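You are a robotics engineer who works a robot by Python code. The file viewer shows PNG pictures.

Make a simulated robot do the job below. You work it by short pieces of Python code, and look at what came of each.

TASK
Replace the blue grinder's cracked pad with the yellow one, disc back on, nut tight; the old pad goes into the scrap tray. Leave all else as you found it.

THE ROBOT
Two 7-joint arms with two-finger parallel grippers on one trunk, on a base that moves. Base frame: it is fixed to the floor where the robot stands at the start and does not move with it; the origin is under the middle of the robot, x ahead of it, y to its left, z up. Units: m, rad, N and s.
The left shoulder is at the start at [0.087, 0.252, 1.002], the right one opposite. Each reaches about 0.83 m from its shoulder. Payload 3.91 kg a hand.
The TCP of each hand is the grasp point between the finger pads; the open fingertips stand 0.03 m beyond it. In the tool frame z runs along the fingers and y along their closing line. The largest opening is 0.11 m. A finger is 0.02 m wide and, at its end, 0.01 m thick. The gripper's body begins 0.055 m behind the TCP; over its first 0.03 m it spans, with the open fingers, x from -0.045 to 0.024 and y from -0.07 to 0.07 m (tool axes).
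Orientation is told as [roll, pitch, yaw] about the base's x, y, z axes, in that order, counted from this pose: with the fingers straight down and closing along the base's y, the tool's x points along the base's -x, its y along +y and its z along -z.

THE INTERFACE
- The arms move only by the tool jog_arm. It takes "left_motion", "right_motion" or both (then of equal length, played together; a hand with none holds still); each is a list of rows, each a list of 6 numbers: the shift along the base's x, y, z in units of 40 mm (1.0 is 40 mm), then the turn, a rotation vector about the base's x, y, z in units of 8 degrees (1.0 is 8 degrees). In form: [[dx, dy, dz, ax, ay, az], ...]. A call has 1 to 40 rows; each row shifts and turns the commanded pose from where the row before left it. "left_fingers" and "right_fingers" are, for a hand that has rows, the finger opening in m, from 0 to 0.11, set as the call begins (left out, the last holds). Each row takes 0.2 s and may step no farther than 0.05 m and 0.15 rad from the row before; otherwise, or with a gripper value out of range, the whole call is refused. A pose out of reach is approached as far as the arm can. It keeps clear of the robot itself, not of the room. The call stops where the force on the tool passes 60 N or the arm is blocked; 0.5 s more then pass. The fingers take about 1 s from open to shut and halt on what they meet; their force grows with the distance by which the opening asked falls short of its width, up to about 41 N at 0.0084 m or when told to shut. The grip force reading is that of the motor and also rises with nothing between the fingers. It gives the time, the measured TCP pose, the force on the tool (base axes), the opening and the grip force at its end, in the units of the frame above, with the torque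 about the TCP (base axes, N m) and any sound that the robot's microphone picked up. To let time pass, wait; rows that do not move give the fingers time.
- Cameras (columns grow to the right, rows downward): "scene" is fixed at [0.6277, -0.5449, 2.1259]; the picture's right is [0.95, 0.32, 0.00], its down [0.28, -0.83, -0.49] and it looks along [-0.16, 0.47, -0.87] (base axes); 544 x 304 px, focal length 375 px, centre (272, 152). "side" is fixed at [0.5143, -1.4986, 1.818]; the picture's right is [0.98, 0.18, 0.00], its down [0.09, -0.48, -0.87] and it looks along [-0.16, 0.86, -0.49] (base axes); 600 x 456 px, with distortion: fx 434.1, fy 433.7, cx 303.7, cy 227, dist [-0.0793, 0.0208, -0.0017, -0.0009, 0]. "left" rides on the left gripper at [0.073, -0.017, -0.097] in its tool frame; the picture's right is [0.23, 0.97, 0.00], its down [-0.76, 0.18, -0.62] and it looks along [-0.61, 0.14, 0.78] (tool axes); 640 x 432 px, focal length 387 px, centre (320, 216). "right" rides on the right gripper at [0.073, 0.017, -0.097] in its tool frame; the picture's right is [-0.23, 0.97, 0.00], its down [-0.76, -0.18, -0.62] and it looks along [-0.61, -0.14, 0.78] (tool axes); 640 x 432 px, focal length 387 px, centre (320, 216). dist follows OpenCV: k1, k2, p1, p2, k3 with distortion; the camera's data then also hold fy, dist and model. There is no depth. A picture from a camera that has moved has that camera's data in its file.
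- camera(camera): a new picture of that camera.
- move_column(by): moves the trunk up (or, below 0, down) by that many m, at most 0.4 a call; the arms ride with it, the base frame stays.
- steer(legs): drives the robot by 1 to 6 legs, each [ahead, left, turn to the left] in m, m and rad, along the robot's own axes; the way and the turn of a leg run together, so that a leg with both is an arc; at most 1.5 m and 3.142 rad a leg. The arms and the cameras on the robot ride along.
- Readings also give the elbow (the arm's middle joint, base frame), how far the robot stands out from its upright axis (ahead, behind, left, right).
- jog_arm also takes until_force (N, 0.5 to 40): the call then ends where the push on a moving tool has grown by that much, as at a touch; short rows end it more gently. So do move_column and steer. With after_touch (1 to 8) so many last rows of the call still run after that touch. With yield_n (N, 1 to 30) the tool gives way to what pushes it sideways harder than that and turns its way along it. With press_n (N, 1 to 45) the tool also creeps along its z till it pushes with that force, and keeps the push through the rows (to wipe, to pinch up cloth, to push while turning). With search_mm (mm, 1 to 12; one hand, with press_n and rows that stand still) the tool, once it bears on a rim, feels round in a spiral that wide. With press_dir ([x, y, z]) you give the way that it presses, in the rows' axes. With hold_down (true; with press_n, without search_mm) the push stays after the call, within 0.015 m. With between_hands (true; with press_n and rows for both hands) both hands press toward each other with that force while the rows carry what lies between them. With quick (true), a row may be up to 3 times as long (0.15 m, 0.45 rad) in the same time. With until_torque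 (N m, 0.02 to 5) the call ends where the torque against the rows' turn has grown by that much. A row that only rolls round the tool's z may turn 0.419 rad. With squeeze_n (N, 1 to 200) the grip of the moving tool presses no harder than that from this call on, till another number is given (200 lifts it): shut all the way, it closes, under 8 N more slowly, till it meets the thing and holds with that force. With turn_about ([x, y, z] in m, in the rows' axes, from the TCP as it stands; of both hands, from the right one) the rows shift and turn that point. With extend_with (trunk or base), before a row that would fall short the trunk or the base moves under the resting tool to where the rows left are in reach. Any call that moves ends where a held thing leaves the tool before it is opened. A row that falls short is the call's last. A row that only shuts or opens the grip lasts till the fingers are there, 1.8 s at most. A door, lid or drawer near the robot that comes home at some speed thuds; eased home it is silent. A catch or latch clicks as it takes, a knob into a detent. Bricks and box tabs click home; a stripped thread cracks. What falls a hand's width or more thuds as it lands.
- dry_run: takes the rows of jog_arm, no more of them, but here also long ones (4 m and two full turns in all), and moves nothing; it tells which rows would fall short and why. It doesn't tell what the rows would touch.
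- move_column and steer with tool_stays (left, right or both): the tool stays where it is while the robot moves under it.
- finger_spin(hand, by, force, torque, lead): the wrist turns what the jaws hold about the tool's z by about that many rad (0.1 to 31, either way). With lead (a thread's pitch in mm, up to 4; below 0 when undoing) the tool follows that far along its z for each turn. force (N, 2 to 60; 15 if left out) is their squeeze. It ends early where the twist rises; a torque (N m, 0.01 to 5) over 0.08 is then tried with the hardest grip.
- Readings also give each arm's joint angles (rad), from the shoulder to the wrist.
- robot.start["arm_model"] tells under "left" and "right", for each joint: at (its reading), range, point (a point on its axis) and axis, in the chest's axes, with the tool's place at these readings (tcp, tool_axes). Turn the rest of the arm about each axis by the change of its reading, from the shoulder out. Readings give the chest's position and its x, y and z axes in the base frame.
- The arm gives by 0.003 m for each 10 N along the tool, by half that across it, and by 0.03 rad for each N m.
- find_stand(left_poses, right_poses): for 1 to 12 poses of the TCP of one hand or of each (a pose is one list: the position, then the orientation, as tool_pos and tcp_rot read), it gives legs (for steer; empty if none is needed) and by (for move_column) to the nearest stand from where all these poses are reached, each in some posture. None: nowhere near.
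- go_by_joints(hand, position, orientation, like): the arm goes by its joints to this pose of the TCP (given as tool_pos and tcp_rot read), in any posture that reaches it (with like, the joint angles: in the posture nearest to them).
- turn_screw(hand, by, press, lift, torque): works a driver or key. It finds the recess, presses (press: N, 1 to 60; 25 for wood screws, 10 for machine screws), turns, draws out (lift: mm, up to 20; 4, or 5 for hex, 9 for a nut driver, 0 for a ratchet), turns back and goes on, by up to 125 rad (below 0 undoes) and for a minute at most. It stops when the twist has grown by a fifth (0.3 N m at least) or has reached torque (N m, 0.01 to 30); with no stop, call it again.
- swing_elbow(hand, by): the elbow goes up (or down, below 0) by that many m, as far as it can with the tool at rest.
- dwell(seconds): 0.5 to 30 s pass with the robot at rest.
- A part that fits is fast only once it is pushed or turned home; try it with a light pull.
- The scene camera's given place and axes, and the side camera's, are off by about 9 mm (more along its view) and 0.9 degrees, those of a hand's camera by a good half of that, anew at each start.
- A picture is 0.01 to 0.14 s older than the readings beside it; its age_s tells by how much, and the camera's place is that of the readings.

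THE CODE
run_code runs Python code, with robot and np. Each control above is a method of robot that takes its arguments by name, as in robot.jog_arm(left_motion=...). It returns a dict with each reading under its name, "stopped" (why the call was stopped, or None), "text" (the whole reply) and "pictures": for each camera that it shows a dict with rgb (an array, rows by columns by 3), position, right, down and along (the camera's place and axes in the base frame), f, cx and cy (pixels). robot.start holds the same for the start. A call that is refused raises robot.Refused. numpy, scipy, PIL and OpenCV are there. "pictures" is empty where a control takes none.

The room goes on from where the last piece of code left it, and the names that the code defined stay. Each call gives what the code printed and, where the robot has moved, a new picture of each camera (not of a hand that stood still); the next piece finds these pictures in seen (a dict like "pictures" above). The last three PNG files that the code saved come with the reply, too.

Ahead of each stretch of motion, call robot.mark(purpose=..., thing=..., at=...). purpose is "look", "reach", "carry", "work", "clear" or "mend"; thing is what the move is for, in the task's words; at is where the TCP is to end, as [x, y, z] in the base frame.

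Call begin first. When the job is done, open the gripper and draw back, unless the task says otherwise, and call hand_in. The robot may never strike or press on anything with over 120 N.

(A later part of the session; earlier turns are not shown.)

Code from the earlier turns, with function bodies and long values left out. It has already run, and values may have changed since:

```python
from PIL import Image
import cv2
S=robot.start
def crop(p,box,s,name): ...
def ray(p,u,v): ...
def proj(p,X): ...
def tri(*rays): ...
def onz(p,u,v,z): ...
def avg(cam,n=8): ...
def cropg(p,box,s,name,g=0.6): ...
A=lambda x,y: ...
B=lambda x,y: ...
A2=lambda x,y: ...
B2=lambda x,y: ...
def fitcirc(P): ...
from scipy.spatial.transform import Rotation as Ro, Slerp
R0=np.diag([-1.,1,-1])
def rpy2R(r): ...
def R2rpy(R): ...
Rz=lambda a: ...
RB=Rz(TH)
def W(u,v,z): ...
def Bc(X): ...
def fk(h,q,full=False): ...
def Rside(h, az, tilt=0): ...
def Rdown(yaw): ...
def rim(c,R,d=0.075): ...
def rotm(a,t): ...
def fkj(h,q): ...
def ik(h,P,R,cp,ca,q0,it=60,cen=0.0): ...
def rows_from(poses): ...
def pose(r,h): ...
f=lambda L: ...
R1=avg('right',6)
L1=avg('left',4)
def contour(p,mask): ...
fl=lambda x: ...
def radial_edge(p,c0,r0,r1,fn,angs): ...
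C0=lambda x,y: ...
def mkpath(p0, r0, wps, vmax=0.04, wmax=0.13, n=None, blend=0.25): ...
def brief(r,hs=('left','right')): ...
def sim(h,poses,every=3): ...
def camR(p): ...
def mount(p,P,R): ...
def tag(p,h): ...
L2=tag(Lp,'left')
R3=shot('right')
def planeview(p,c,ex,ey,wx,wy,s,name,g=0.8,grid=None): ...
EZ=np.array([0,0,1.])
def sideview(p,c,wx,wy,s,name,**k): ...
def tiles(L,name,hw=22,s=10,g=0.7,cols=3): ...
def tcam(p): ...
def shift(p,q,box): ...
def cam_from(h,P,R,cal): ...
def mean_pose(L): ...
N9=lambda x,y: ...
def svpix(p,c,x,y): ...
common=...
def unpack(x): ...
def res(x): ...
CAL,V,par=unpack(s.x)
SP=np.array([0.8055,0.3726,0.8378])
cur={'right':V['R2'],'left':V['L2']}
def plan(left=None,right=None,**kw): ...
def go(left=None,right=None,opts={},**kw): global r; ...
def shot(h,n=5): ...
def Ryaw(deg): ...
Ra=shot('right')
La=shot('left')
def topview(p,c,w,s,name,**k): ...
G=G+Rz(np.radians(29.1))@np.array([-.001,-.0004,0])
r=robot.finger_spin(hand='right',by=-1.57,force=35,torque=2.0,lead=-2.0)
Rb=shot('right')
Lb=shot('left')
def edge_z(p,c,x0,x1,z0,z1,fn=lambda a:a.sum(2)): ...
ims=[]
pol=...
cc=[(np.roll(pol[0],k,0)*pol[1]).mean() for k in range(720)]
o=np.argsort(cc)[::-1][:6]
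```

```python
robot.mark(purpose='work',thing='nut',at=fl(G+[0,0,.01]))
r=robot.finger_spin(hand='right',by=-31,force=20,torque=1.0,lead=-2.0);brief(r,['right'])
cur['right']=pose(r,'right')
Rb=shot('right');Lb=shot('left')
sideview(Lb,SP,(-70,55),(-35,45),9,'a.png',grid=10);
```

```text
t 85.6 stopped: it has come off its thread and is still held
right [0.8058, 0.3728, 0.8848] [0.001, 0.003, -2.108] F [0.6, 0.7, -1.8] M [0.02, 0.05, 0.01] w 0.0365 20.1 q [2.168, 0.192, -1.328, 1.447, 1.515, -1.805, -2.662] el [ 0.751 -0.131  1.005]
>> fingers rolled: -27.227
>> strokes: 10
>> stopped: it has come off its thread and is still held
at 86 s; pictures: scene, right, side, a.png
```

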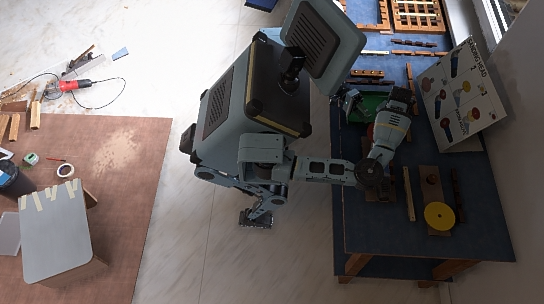

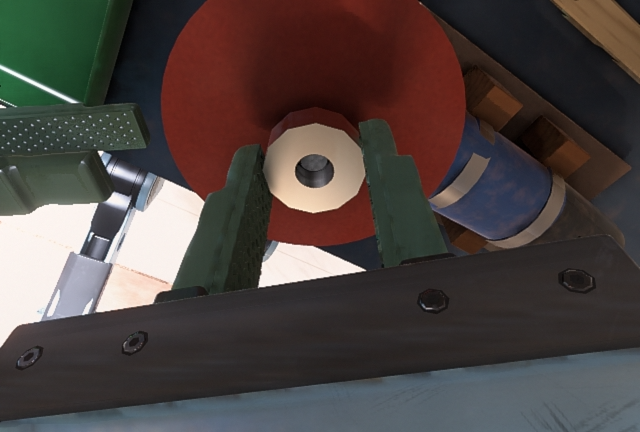

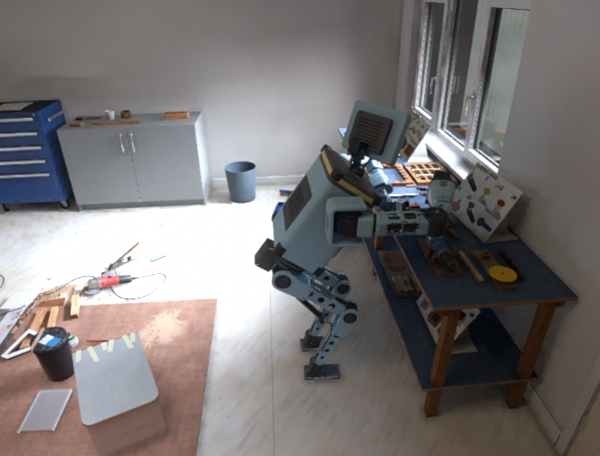

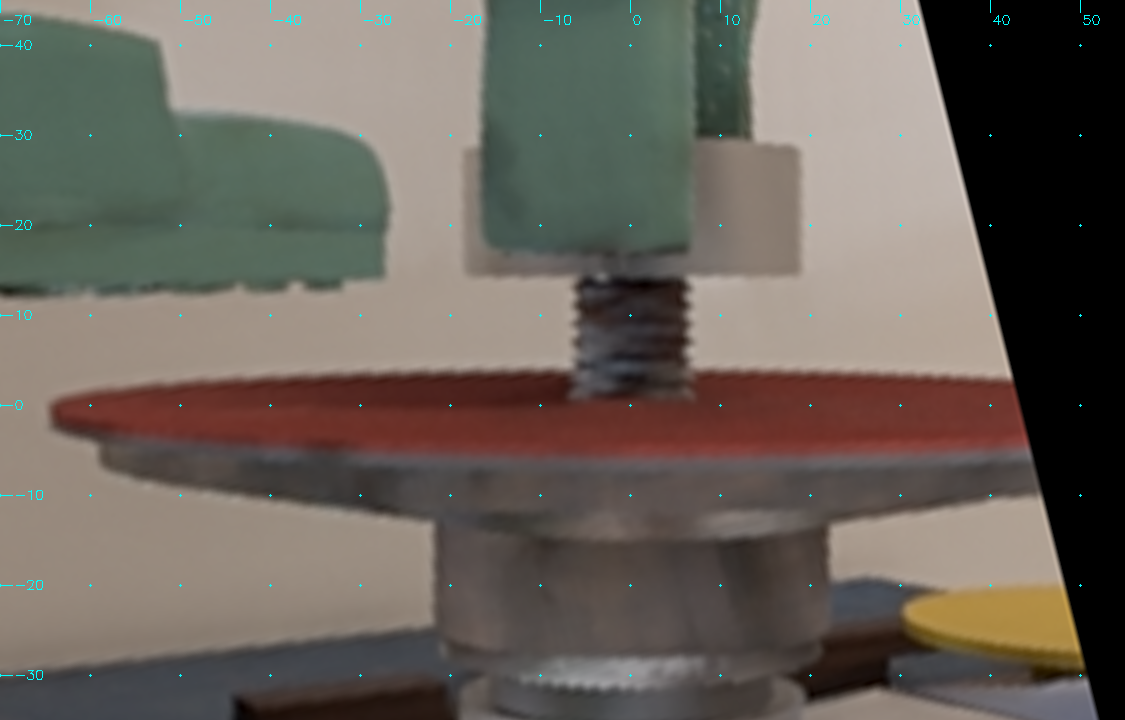

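```python
tiles([(Rb,(143,125)),(Rb,(105,170))],'a.png',hw=38,s=8,cols=2)
E=radial_edge(Rb,(313,97),140,162,lambda a:(a[...,0]-a[...,1]),list(range(-35,10,3))+list(range(14,38,3))+list(range(72,105,3))+list(range(142,215,3)))
print(fitcirc([onz(Rb,*q,SP[2]) for q in E]))
Pl,Rl_=cur['left']
print(proj(Rb,[Pl+Rl_@[sx*.0097,sy*.018,.03] for sy in (1,-1) for sx in (1,-1)]))
topview(Rb,np.r_[Rb['tcp'][0][:2],SP[2]+.0285],35,12,'b.png',grid=5)
NUTOFF=Rb
P0=cur['right'][0];NP=W(0.83,-0.21,0.706+0.033+0.012)
y0=np.degrees(-2.108)+360
RW=[(P0+[0,0,.035],cur['right'][1]),(W(0.865,0.04,0.95),Ryaw(y0-50)),(W(0.835,-0.17,0.92),Ryaw(y0-160)),(NP+[0,0,.06],Ryaw(29.1)),(NP,Ryaw(29.1))]
pl=plan(right=RW,blend=.4,vmax=.025,wmax=.14);print(len(pl['right_motion']),robot.dry_run(**pl)['text'])
sim('right',mkpath(*cur['right'],RW,blend=.4,vmax=.025,wmax=.14))
```

```text
(array([0.8056, 0.3729]), np.float64(0.06241797426394608))
[[145.7419 148.7298]
 [131.1517 111.5956]
 [115.6413 189.984 ]
 [ 95.9473 149.1906]]
32 every row is in reach
0 [ 2.17  0.19 -1.33  1.44  1.52 -1.8  -2.66] 0.0 el [ 0.75 -0.13  1.  ] wr [0.88 0.14 1.07] tcp [0.876 0.142 0.885]
3 [ 2.22  0.2  -1.29  1.44  1.56 -1.86 -2.58] 0.0 el [ 0.75 -0.14  1.02] wr [0.87 0.13 1.11] tcp [0.875 0.133 0.923]
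6 [ 2.23  0.33 -1.26  1.55  1.6  -1.9  -2.18] 0.0 el [ 0.74 -0.18  1.03] wr [0.87 0.08 1.13] tcp [0.87  0.083 0.937]
9 [ 2.23  0.46 -1.23  1.63  1.64 -1.92 -1.79] 0.0 el [ 0.73 -0.22  1.03] wr [0.86 0.03 1.14] tcp [0.864 0.035 0.946]
12 [ 2.22  0.59 -1.23  1.71  1.65 -1.92 -1.42] 0.0 el [ 0.71 -0.26  1.02] wr [ 0.86 -0.01  1.13] tcp [ 0.858 -0.012  0.943]
15 [ 2.21  0.72 -1.22  1.78  1.66 -1.92 -1.07] 0.0 el [ 0.69 -0.3   1.02] wr [ 0.85 -0.06  1.13] tcp [ 0.851 -0.057  0.936]
18 [ 2.19  0.84 -1.22  1.82  1.66 -1.91 -0.73] 0.0 el [ 0.66 -0.33  1.02] wr [ 0.84 -0.1   1.12] tcp [ 0.845 -0.103  0.93 ]
21 [ 2.17  0.96 -1.23  1.84  1.65 -1.89 -0.41] 0.0 el [ 0.63 -0.35  1.01] wr [ 0.84 -0.15  1.11] tcp [ 0.838 -0.148  0.921]
24 [ 2.12  1.06 -1.25  1.87  1.61 -1.83 -0.07] 0.0 el [ 0.61 -0.37  1.  ] wr [ 0.83 -0.18  1.08] tcp [ 0.834 -0.18   0.89 ]
27 [ 2.03  1.12 -1.29  1.88  1.54 -1.72  0.29] 0.0 el [ 0.59 -0.38  0.98] wr [ 0.83 -0.2   1.03] tcp [ 0.831 -0.2    0.839]
30 [ 1.91  1.14 -1.34  1.87  1.46 -1.58  0.48] 0.0 el [ 0.58 -0.39  0.97] wr [ 0.83 -0.21  0.97] tcp [ 0.83  -0.21   0.776]
32 [ 1.87  1.14 -1.37  1.86  1.42 -1.53  0.47] 0.0 el [ 0.58 -0.39  0.96] wr [ 0.83 -0.21  0.94] tcp [ 0.83  -0.21   0.751]
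at 86 s; pictures: scene, side, a.png, b.png
```

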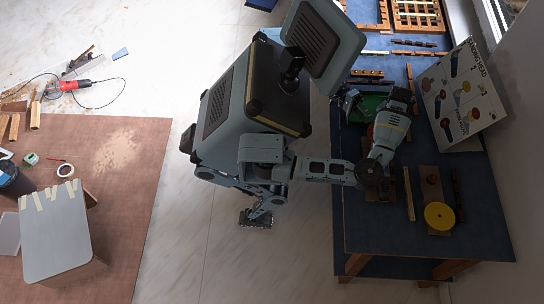

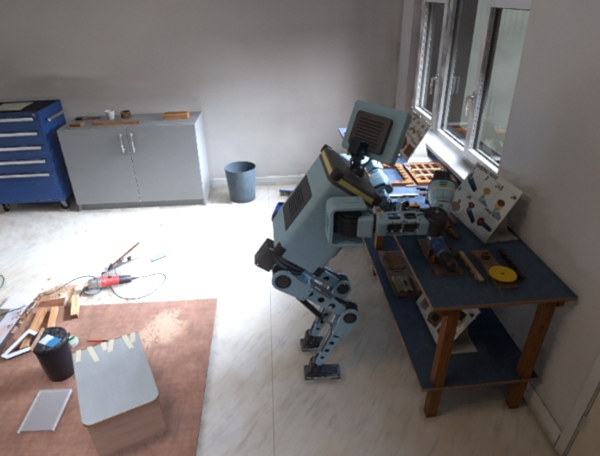

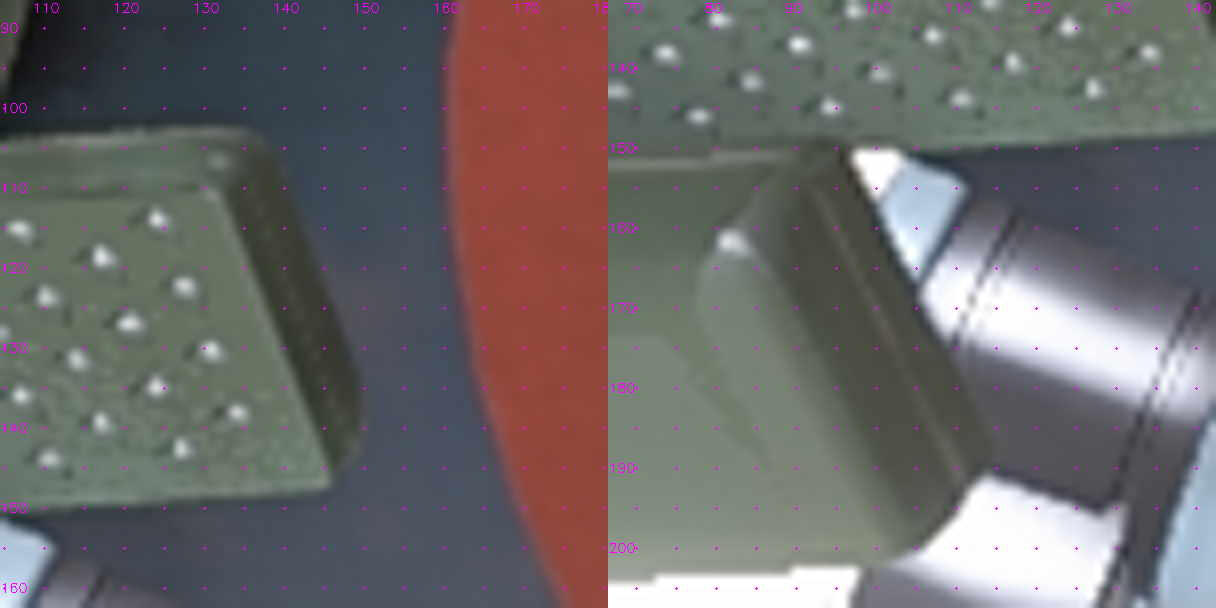

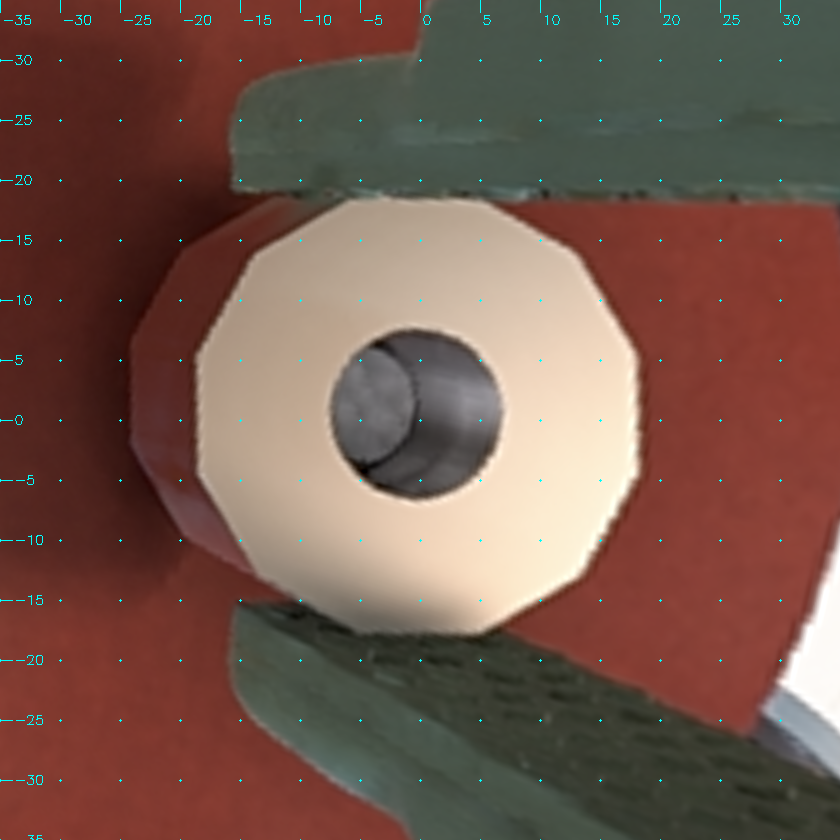

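```python
NP=W(0.83,-0.21,0.760)
RW=[(P0+[0,0,.035],cur['right'][1]),(W(0.865,0.04,0.93),Ryaw(y0-50)),(W(0.835,-0.17,0.90),Ryaw(y0-160)),(NP+[0,0,.05],Ryaw(29.1)),(NP,Ryaw(29.1))]
robot.mark(purpose='carry',thing='nut',at=fl(NP-[0,0,.016]))
go(right=RW,blend=.4,vmax=.025,wmax=.14)
if not r['stopped']:
    go(right=[(NP-[0,0,.028],Ryaw(29.1))],vmax=.003,opts=dict(until_force=3))
```

```text
t 86.8 stopped: stopped in row 5 (right hand): the held thing left the tool; the commanded pose is now the measured one
right [0.8085, 0.3449, 0.9228] [0.005, 0.005, -2.343] F [0.0, -0.2, 0.5] M [-0.05, 0.01, 0.01] w 0.0001 28.2 q [2.32, 0.278, -1.424, 1.497, 1.677, -1.759, -2.433] el [ 0.743 -0.159  1.053]
>> right joints allow a turn about the tool's z of: [5.76, -0.524]
>> stopped in row 5 (right hand): the held thing left the tool; the commanded pose is now the measured one
right read-aim mm [-47.4 324.  162.8] rot [ 0.01  -0.001 -2.851]
at 87 s; pictures: scene, right, side
```

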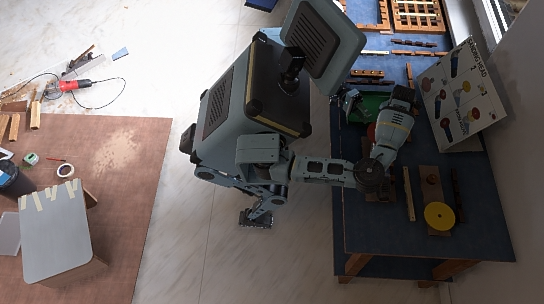

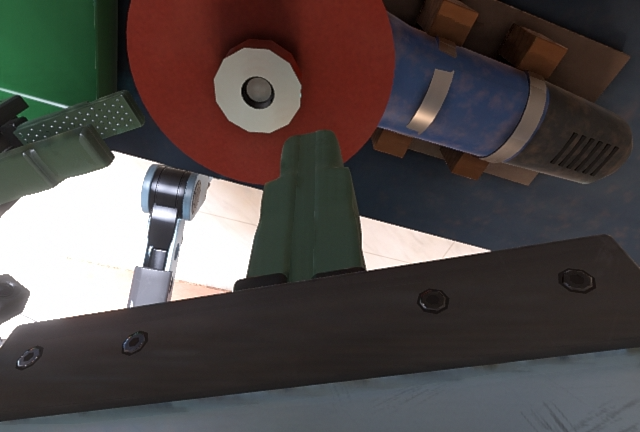

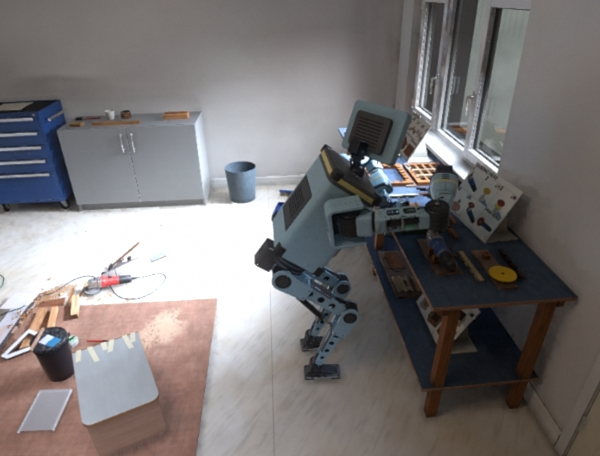

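```python
Rb=shot('right');Lb=shot('left')
sideview(Lb,SP,(-70,55),(-35,45),9,'a.png',grid=10)
planeview(Rb,SP+[0,0,.026],np.array([1.,0,0]),np.array([0,1.,0]),(-35,35),(-35,35),12,'b.png',grid=5)
for P,R in mkpath(P0,NUTOFF['cur'][1],RW,blend=.4,vmax=.025,wmax=.14)[:6]: print(((P-P0)*1000).round(1),R2rpy(R))
```

```text
[0. 0. 0.] [ 0.001  0.003 -2.108]
[0.  0.  8.2] [ 0.001  0.003 -2.108]
[ 0.  -0.2 24.4] [ 0.001   0.003  -2.1093]
[ 1.5 -9.3 35.9] [ 0.0008  0.0028 -2.1882]
[  4.1 -25.4  37.6] [ 0.0005  0.0024 -2.3263]
[  6.8 -41.5  39.2] [ 0.0003  0.0019 -2.4644]
at 87 s; pictures: a.png, b.png
```

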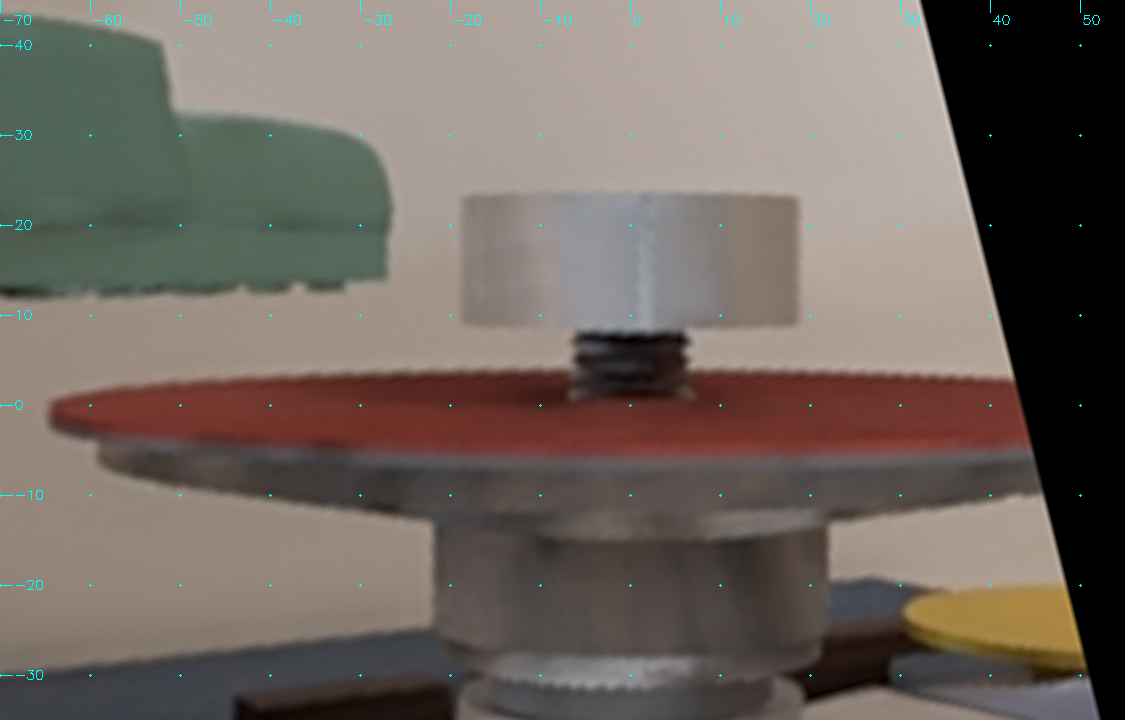

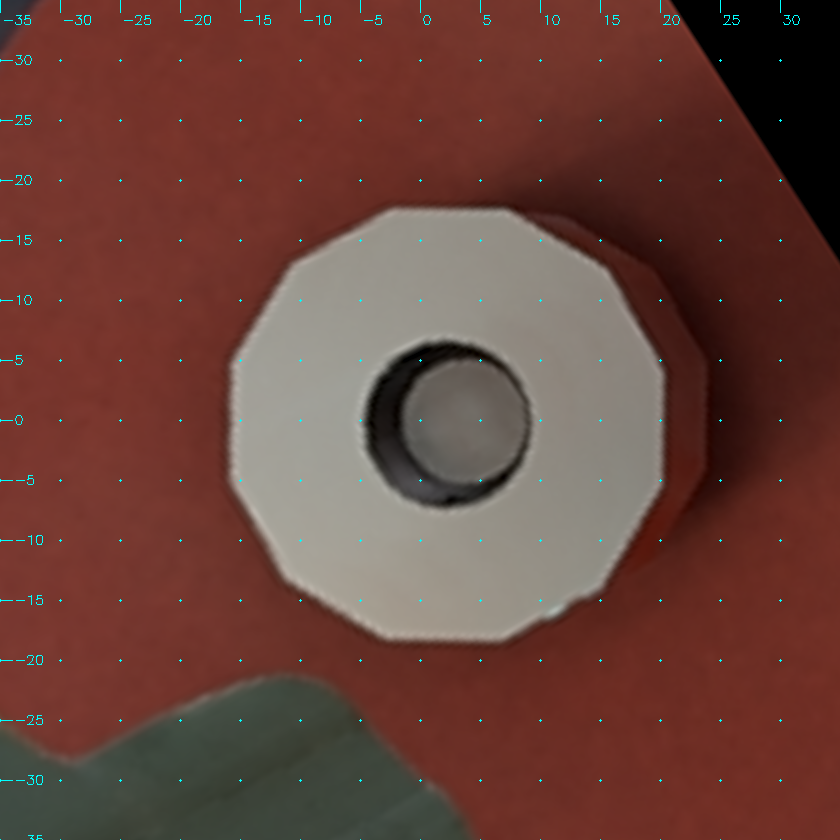

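```python
G2=np.array([0.8053,0.3726,SP[2]+0.009+0.0315])
robot.mark(purpose='mend',thing='nut',at=fl(G2))
go(right=[(G2+[.001,-.012,.042],Ryaw(125)),(G2+[0,0,.028],Ryaw(32)),(G2,Ryaw(29.3))],vmax=.012,wmax=.145,opts=dict(right_fingers=0.055,squeeze_n=200))
Rb=shot('right');Lb=shot('left')
sideview(Lb,SP,(-70,55),(-35,45),9,'a.png',grid=10)
topview(Rb,np.r_[Rb['tcp'][0][:2],SP[2]+.0232],35,12,'b.png',grid=5);print(Rb['tcp'][0])
```

```text
t 92.8 stopped: None
right [0.8051, 0.3739, 0.8778] [0.002, 0.0, 0.513] F [-0.4, -0.5, -1.1] M [-0.02, -0.02, -0.03] w 0.055 0.1 q [2.354, 0.209, -1.609, 1.449, 1.731, -1.587, 0.991] el [ 0.746 -0.138  1.058]
>> right joints allow a turn about the tool's z of: [2.443, -4.014]
right read-aim mm [-0.2  1.3 -0.5] rot [0.002 0.001 0.002]
[0.8046 0.3742 0.8774]
at 93 s; pictures: scene, right, side, a.png, b.png
```

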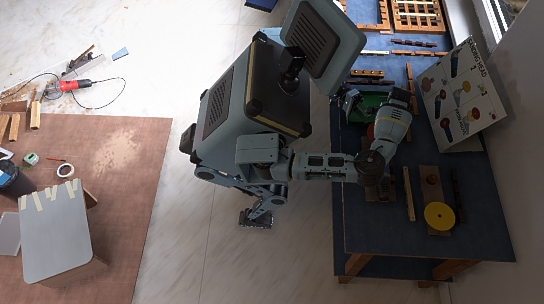

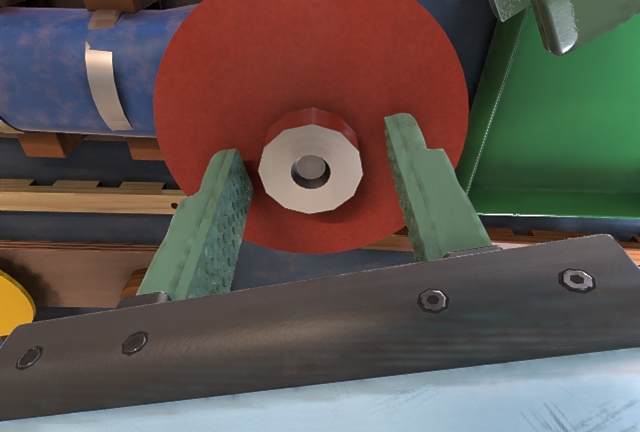

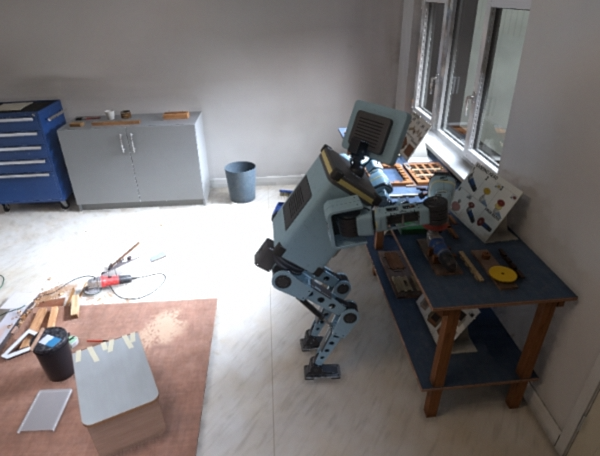

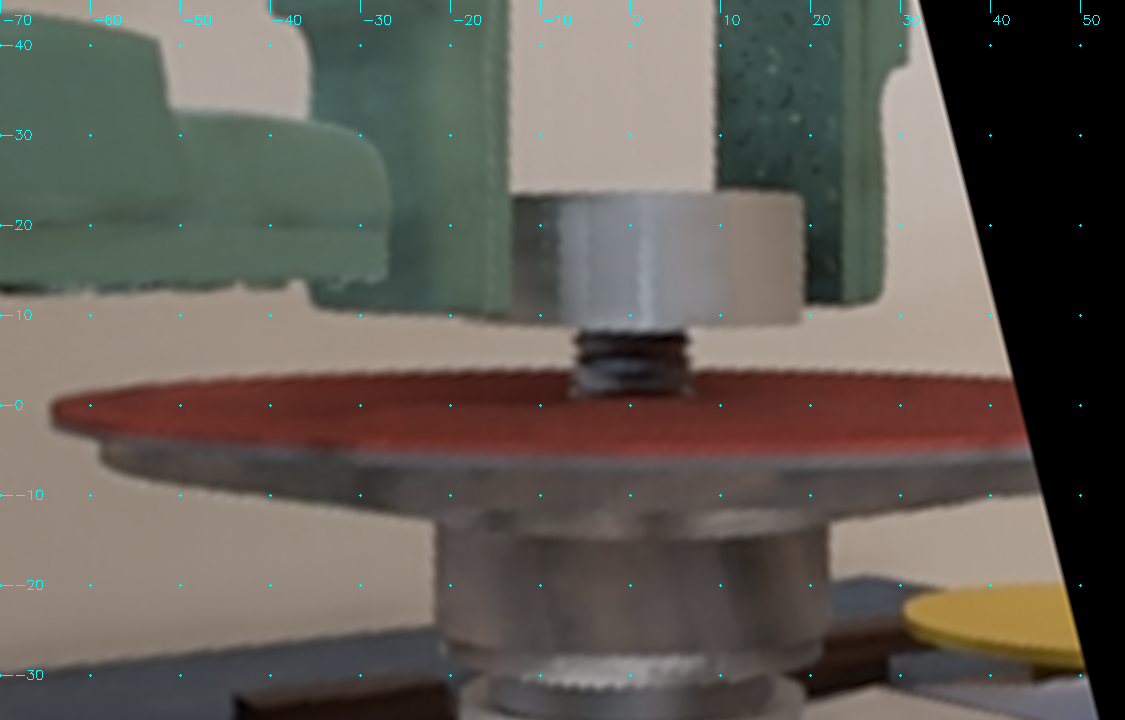

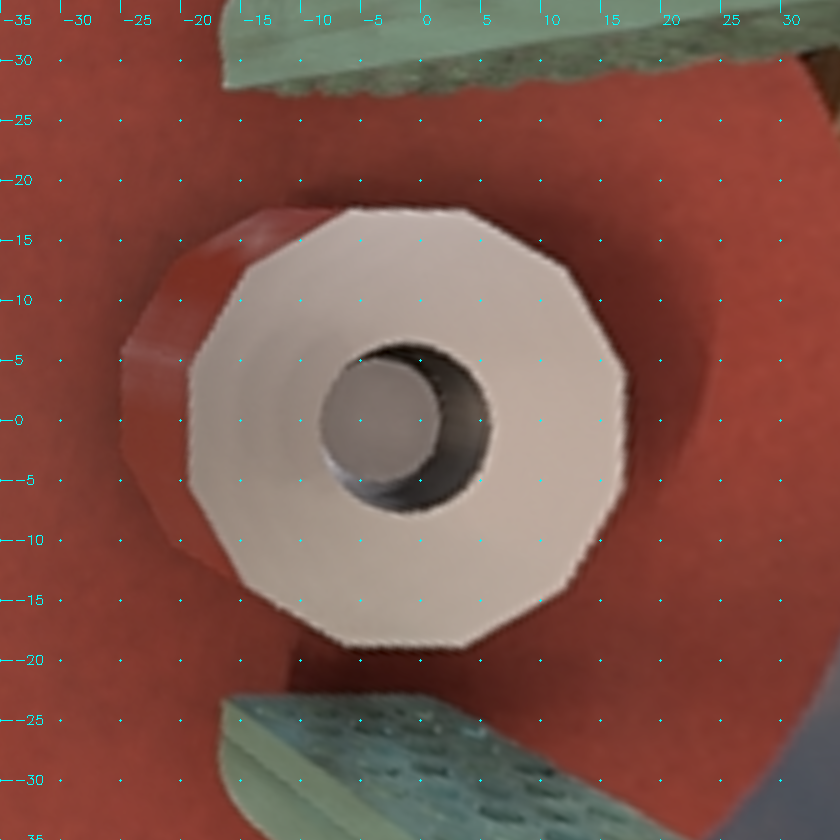

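```python
G2=G2+Rz(np.radians(29.3))@np.array([-.0008,-.0008,0])
robot.mark(purpose='mend',thing='nut',at=fl(G2+[0,0,.02]))
go(right=[(G2,Ryaw(29.3))],n=3,opts=dict(right_fingers=0.0))
go(right=[(G2+[0,0,.02],Ryaw(44.3))],vmax=.002,opts=dict(until_force=8))
Rb=shot('right');Lb=shot('left')
sideview(Lb,SP,(-70,55),(-25,55),9,'a.png',grid=10);
```

```text
t 94.0 stopped: None
right [0.8061, 0.372, 0.878] [-0.003, 0.0, 0.513] F [1.7, 0.5, -0.3] M [-0.06, -0.02, -0.01] w 0.0361 40.3 q [2.356, 0.213, -1.609, 1.452, 1.73, -1.587, 0.993] el [ 0.742 -0.137  1.058]
>> right joints allow a turn about the tool's z of: [2.443, -4.014]
right read-aim mm [ 1.1  0.5 -0.3] rot [-0.003 -0.001  0.002]
t 95.4 stopped: stopped in row 4 (right hand): the force on the tool changed by as much as was asked; the commanded pose now lies on the row's line, as far along as the tool got
right [0.8047, 0.3727, 0.8786] [0.0, -0.001, 0.546] F [1.2, 0.4, 0.5] M [0.01, 0.02, -0.02] w 0.0361 41.4 q [2.351, 0.213, -1.604, 1.454, 1.726, -1.59, 0.962] el [ 0.748 -0.136  1.059]
>> right joints allow a turn about the tool's z of: [2.094, -3.84]
>> stopped in row 4 (right hand): the force on the tool changed by as much as was asked; the commanded pose now lies on the row's line, as far along as the tool got
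right read-aim mm [ -0.3   1.2 -19.7] rot [ 0.001 -0.001 -0.227]
at 95 s; pictures: scene, right, side, a.png
```

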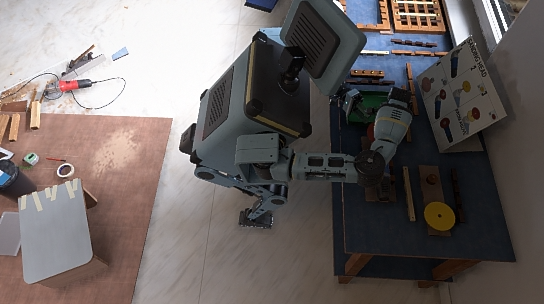

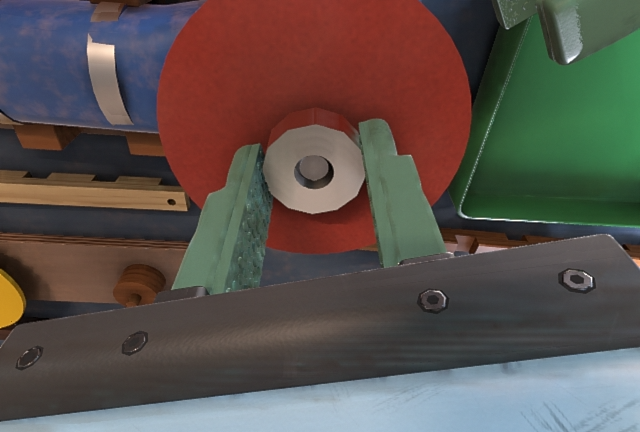

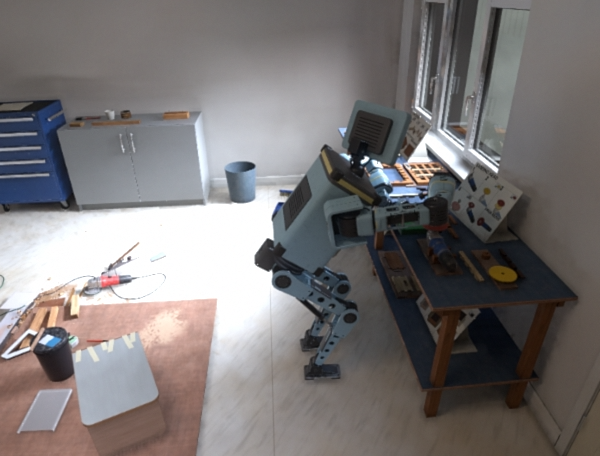

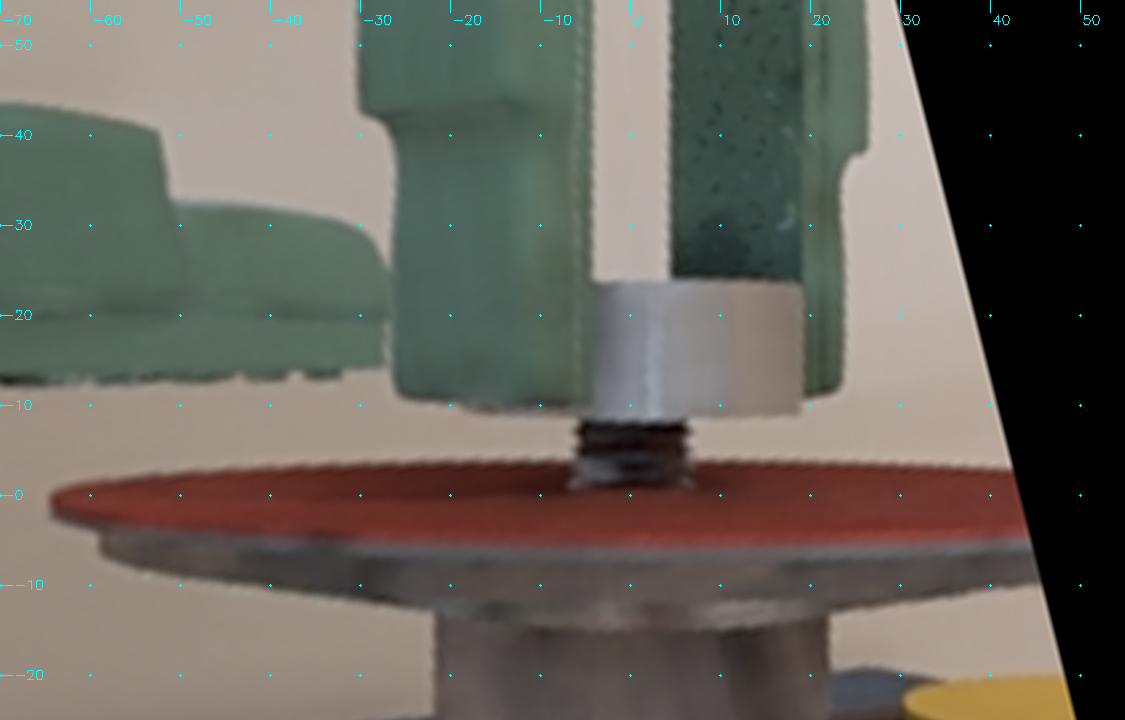

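```python
cur['right']=(G2+[0,0,.0004],Ryaw(31.3))
robot.mark(purpose='work',thing='nut',at=fl(G2+[0,0,.02]))
go(right=[(G2+[0,0,.0018],Ryaw(120)),(G2+[0,0,.0026],Ryaw(209.3))],wmax=.145,opts=dict(until_force=10))
Lb=shot('left');sideview(Lb,SP,(-70,55),(-25,55),9,'b.png',grid=10)
if not r['stopped']:
    go(right=[(G2+[0,0,.018],Ryaw(209.3))],vmax=.0015,opts=dict(until_force=8))
Rb=shot('right');Lb=shot('left')
sideview(Lb,SP,(-70,55),(-25,55),9,'a.png',grid=10);
```

```text
t 100.5 stopped: None
right [0.8041, 0.3727, 0.8796] [0.003, -0.001, -2.621] F [1.4, -0.7, 0.0] M [-0.02, -0.02, 0.0] w 0.0361 40.9 q [2.278, 0.209, -1.497, 1.449, 1.644, -1.676, -2.147] el [ 0.75  -0.136  1.035]
>> right joints allow a turn about the tool's z of: [5.236, -0.698]
right read-aim mm [-0.9  1.2 -1.3] rot [-0.003 -0.001  0.009]
t 103.4 stopped: None
right [0.8041, 0.3723, 0.8961] [0.0, 0.0, -2.615] F [-0.4, -0.6, -0.7] M [-0.03, 0.0, -0.01] w 0.0361 40.9 q [2.297, 0.209, -1.477, 1.442, 1.662, -1.7, -2.155] el [ 0.748 -0.139  1.041]
>> right joints allow a turn about the tool's z of: [5.236, -0.873]
right read-aim mm [-0.9  0.8 -0.2] rot [0.    0.    0.015]
at 103 s; pictures: scene, right, side, b.png, a.png
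```

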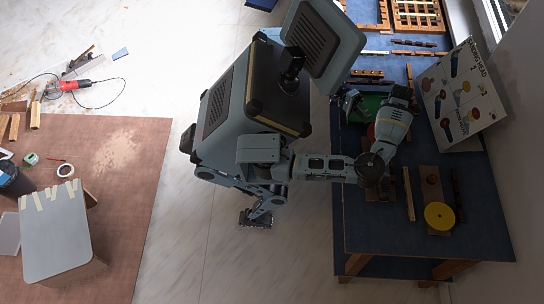

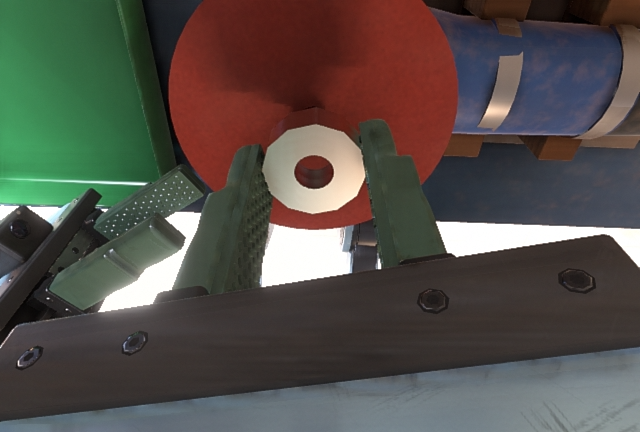

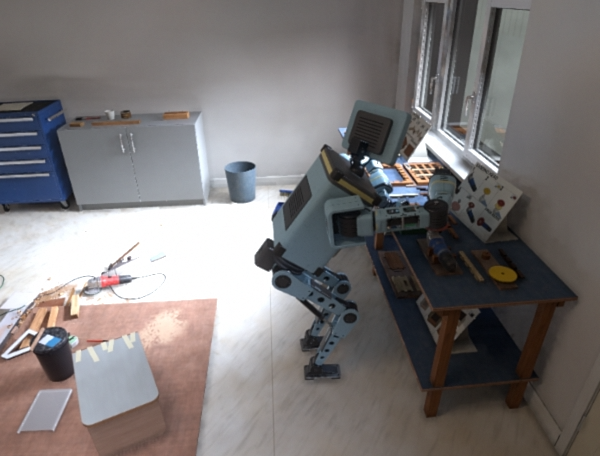

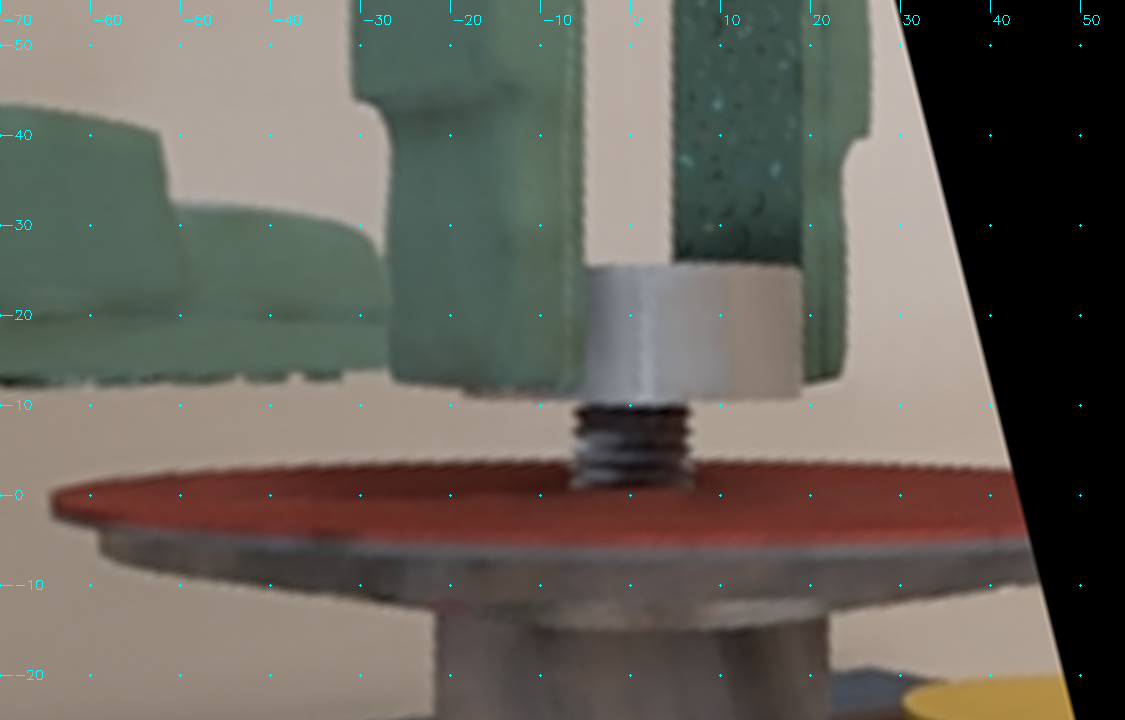

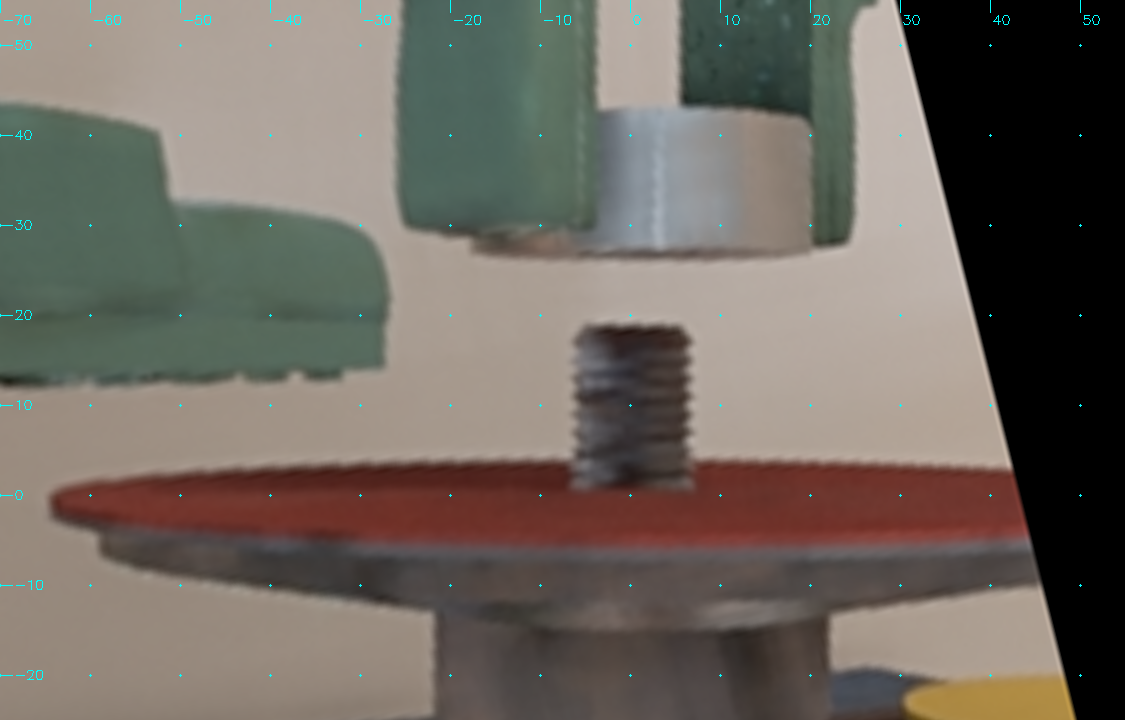

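```python
NUTCLEAR=(Rb,Lb)
P0=cur['right'][0];cur['right']=(P0+[-.0005,.0006,-.0002],Ryaw(210.1))
RW=[(P0+[0,0,.015],Ryaw(210)),(W(0.865,0.04,0.92),Ryaw(160)),(W(0.835,-0.175,0.88),Ryaw(65)),(NP+[0,0,.04],Ryaw(29.1)),(NP,Ryaw(29.1))]
robot.mark(purpose='carry',thing='nut',at=fl(NP-[0,0,.016]))
go(right=RW,blend=.4,vmax=.025,wmax=.14)
if not r['stopped']:
    go(right=[(NP-[0,0,.028],Ryaw(29.1))],vmax=.003,opts=dict(until_force=3))
```

```text
t 109.1 stopped: None
right [0.8555, 0.0213, 0.7599] [0.001, 0.0, 0.511] F [-0.1, -0.3, -1.3] M [0.01, 0.01, 0.0] w 0.0361 41.0 q [2.149, 1.147, -1.688, 1.862, 1.51, -1.428, 0.476] el [ 0.58  -0.386  0.998]
>> right joints allow a turn about the tool's z of: [2.443, -3.491]
right read-aim mm [-0.4  0.4 -0.1] rot [0.001 0.    0.003]
t 110.9 stopped: stopped in row 6 (right hand): the force on the tool changed by as much as was asked; the commanded pose now lies on the row's line, as far along as the tool got
right [0.8547, 0.0204, 0.7515] [0.001, 0.0, 0.511] F [-0.6, 0.5, -0.2] M [0.0, -0.04, 0.0] w 0.0361 41.1 q [2.129, 1.143, -1.691, 1.855, 1.499, -1.41, 0.475] el [ 0.58  -0.385  0.991]
>> right joints allow a turn about the tool's z of: [2.443, -3.491]
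>> stopped in row 6 (right hand): the force on the tool changed by as much as was asked; the commanded pose now lies on the row's line, as far along as the tool got
right read-aim mm [-1.2 -0.5 19.5] rot [0.001 0.    0.003]
at 111 s; pictures: scene, right, side
```

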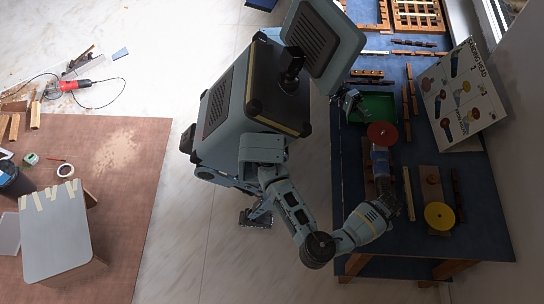

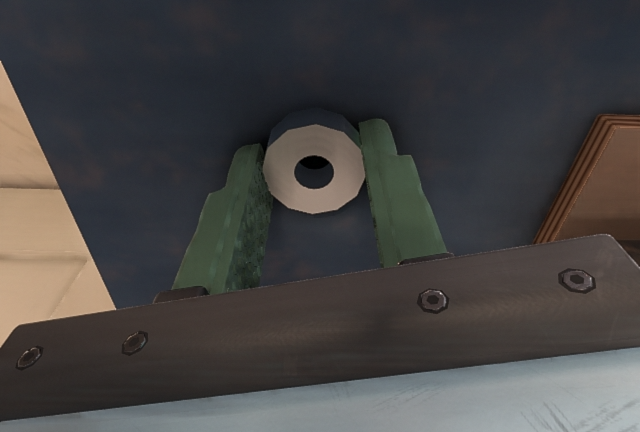

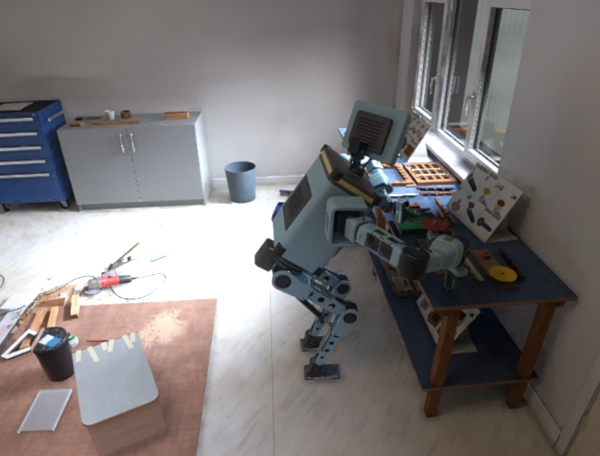

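```python
Rn=shot('right');NUTDOWN=Rn;print(Rn['tcp'][0])
c1=dict(R1);c1.update(cam_from('right',*V['R1'],CAL['right']));c3=dict(R3);c3.update(cam_from('right',*V['R2'],CAL['right']));cL=dict(L2);cL.update(cam_from('left',*V['L2'],CAL['left']))
cL1=dict(L1);cL1.update(cam_from('left',*mean_pose([L1['tcp'],(np.array([0.5761,0.7768,1.0308]),rpy2R([.001,-.001,.269]))]),CAL['left']))
cL0=tag(dict(S['pictures']['left']),'left');cL0.update(cam_from('left',*mean_pose([cL0['tcp'],pose(S,'left')]),CAL['left']));cL0['rgbf']=cL0['rgb'].astype(float)
for a_,b_ in common: X,e=tri(ray(c1,*a_),ray(c3,*b_));print(Bc(X),e)
X,e=tri(ray(c1,420+70/5-.4,120/5-.4),ray(Rn,611,127));print('board top corner',Bc(X),e)
X,e=tri(ray(c1,420+57/5-.4,106/5-.4),ray(Rn,599,114));print('board foot corner',Bc(X),e)
U,Vv=RB[:,0],RB[:,1]
tiles([(c3,(95,198)),(Ra,(135,290)),(cL,(372,30)),(c1,(398,248)),(Ra,(30,300)),(Rn,(605,125))],'a.png',hw=38,s=6)
ims=[np.clip(planeview(p,W(0,0,0.755),U,Vv,(720,1020),(200,480),2,'c.png',grid=20),0,255) and 0 if False else None for p in ()]
ims=[]
for p in (c3,Ra,cL1,cL0):
    planeview(p,W(0,0,0.755),U,Vv,(720,1020),(200,480),2,'b.png',grid=20);ims.append(np.array(Image.open('b.png')))
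Image.fromarray(np.vstack([np.hstack(ims[:2]),np.hstack(ims[2:])])).save('b.png')
```

```text
[0.8557 0.0208 0.7512]
[0.9837 0.0351 0.7397] [0.0002, 0.0002]
[0.9263 0.0539 0.7701] [0.0007, 0.0007]
[ 0.9235 -0.0342  0.77  ] [0.0006, 0.0006]
board top corner [ 0.8139 -0.104   0.7253] [0.0003, 0.0003]
board foot corner [ 0.8126 -0.1047  0.7176] [0.0, 0.0]
at 111 s; pictures: a.png, b.png
```

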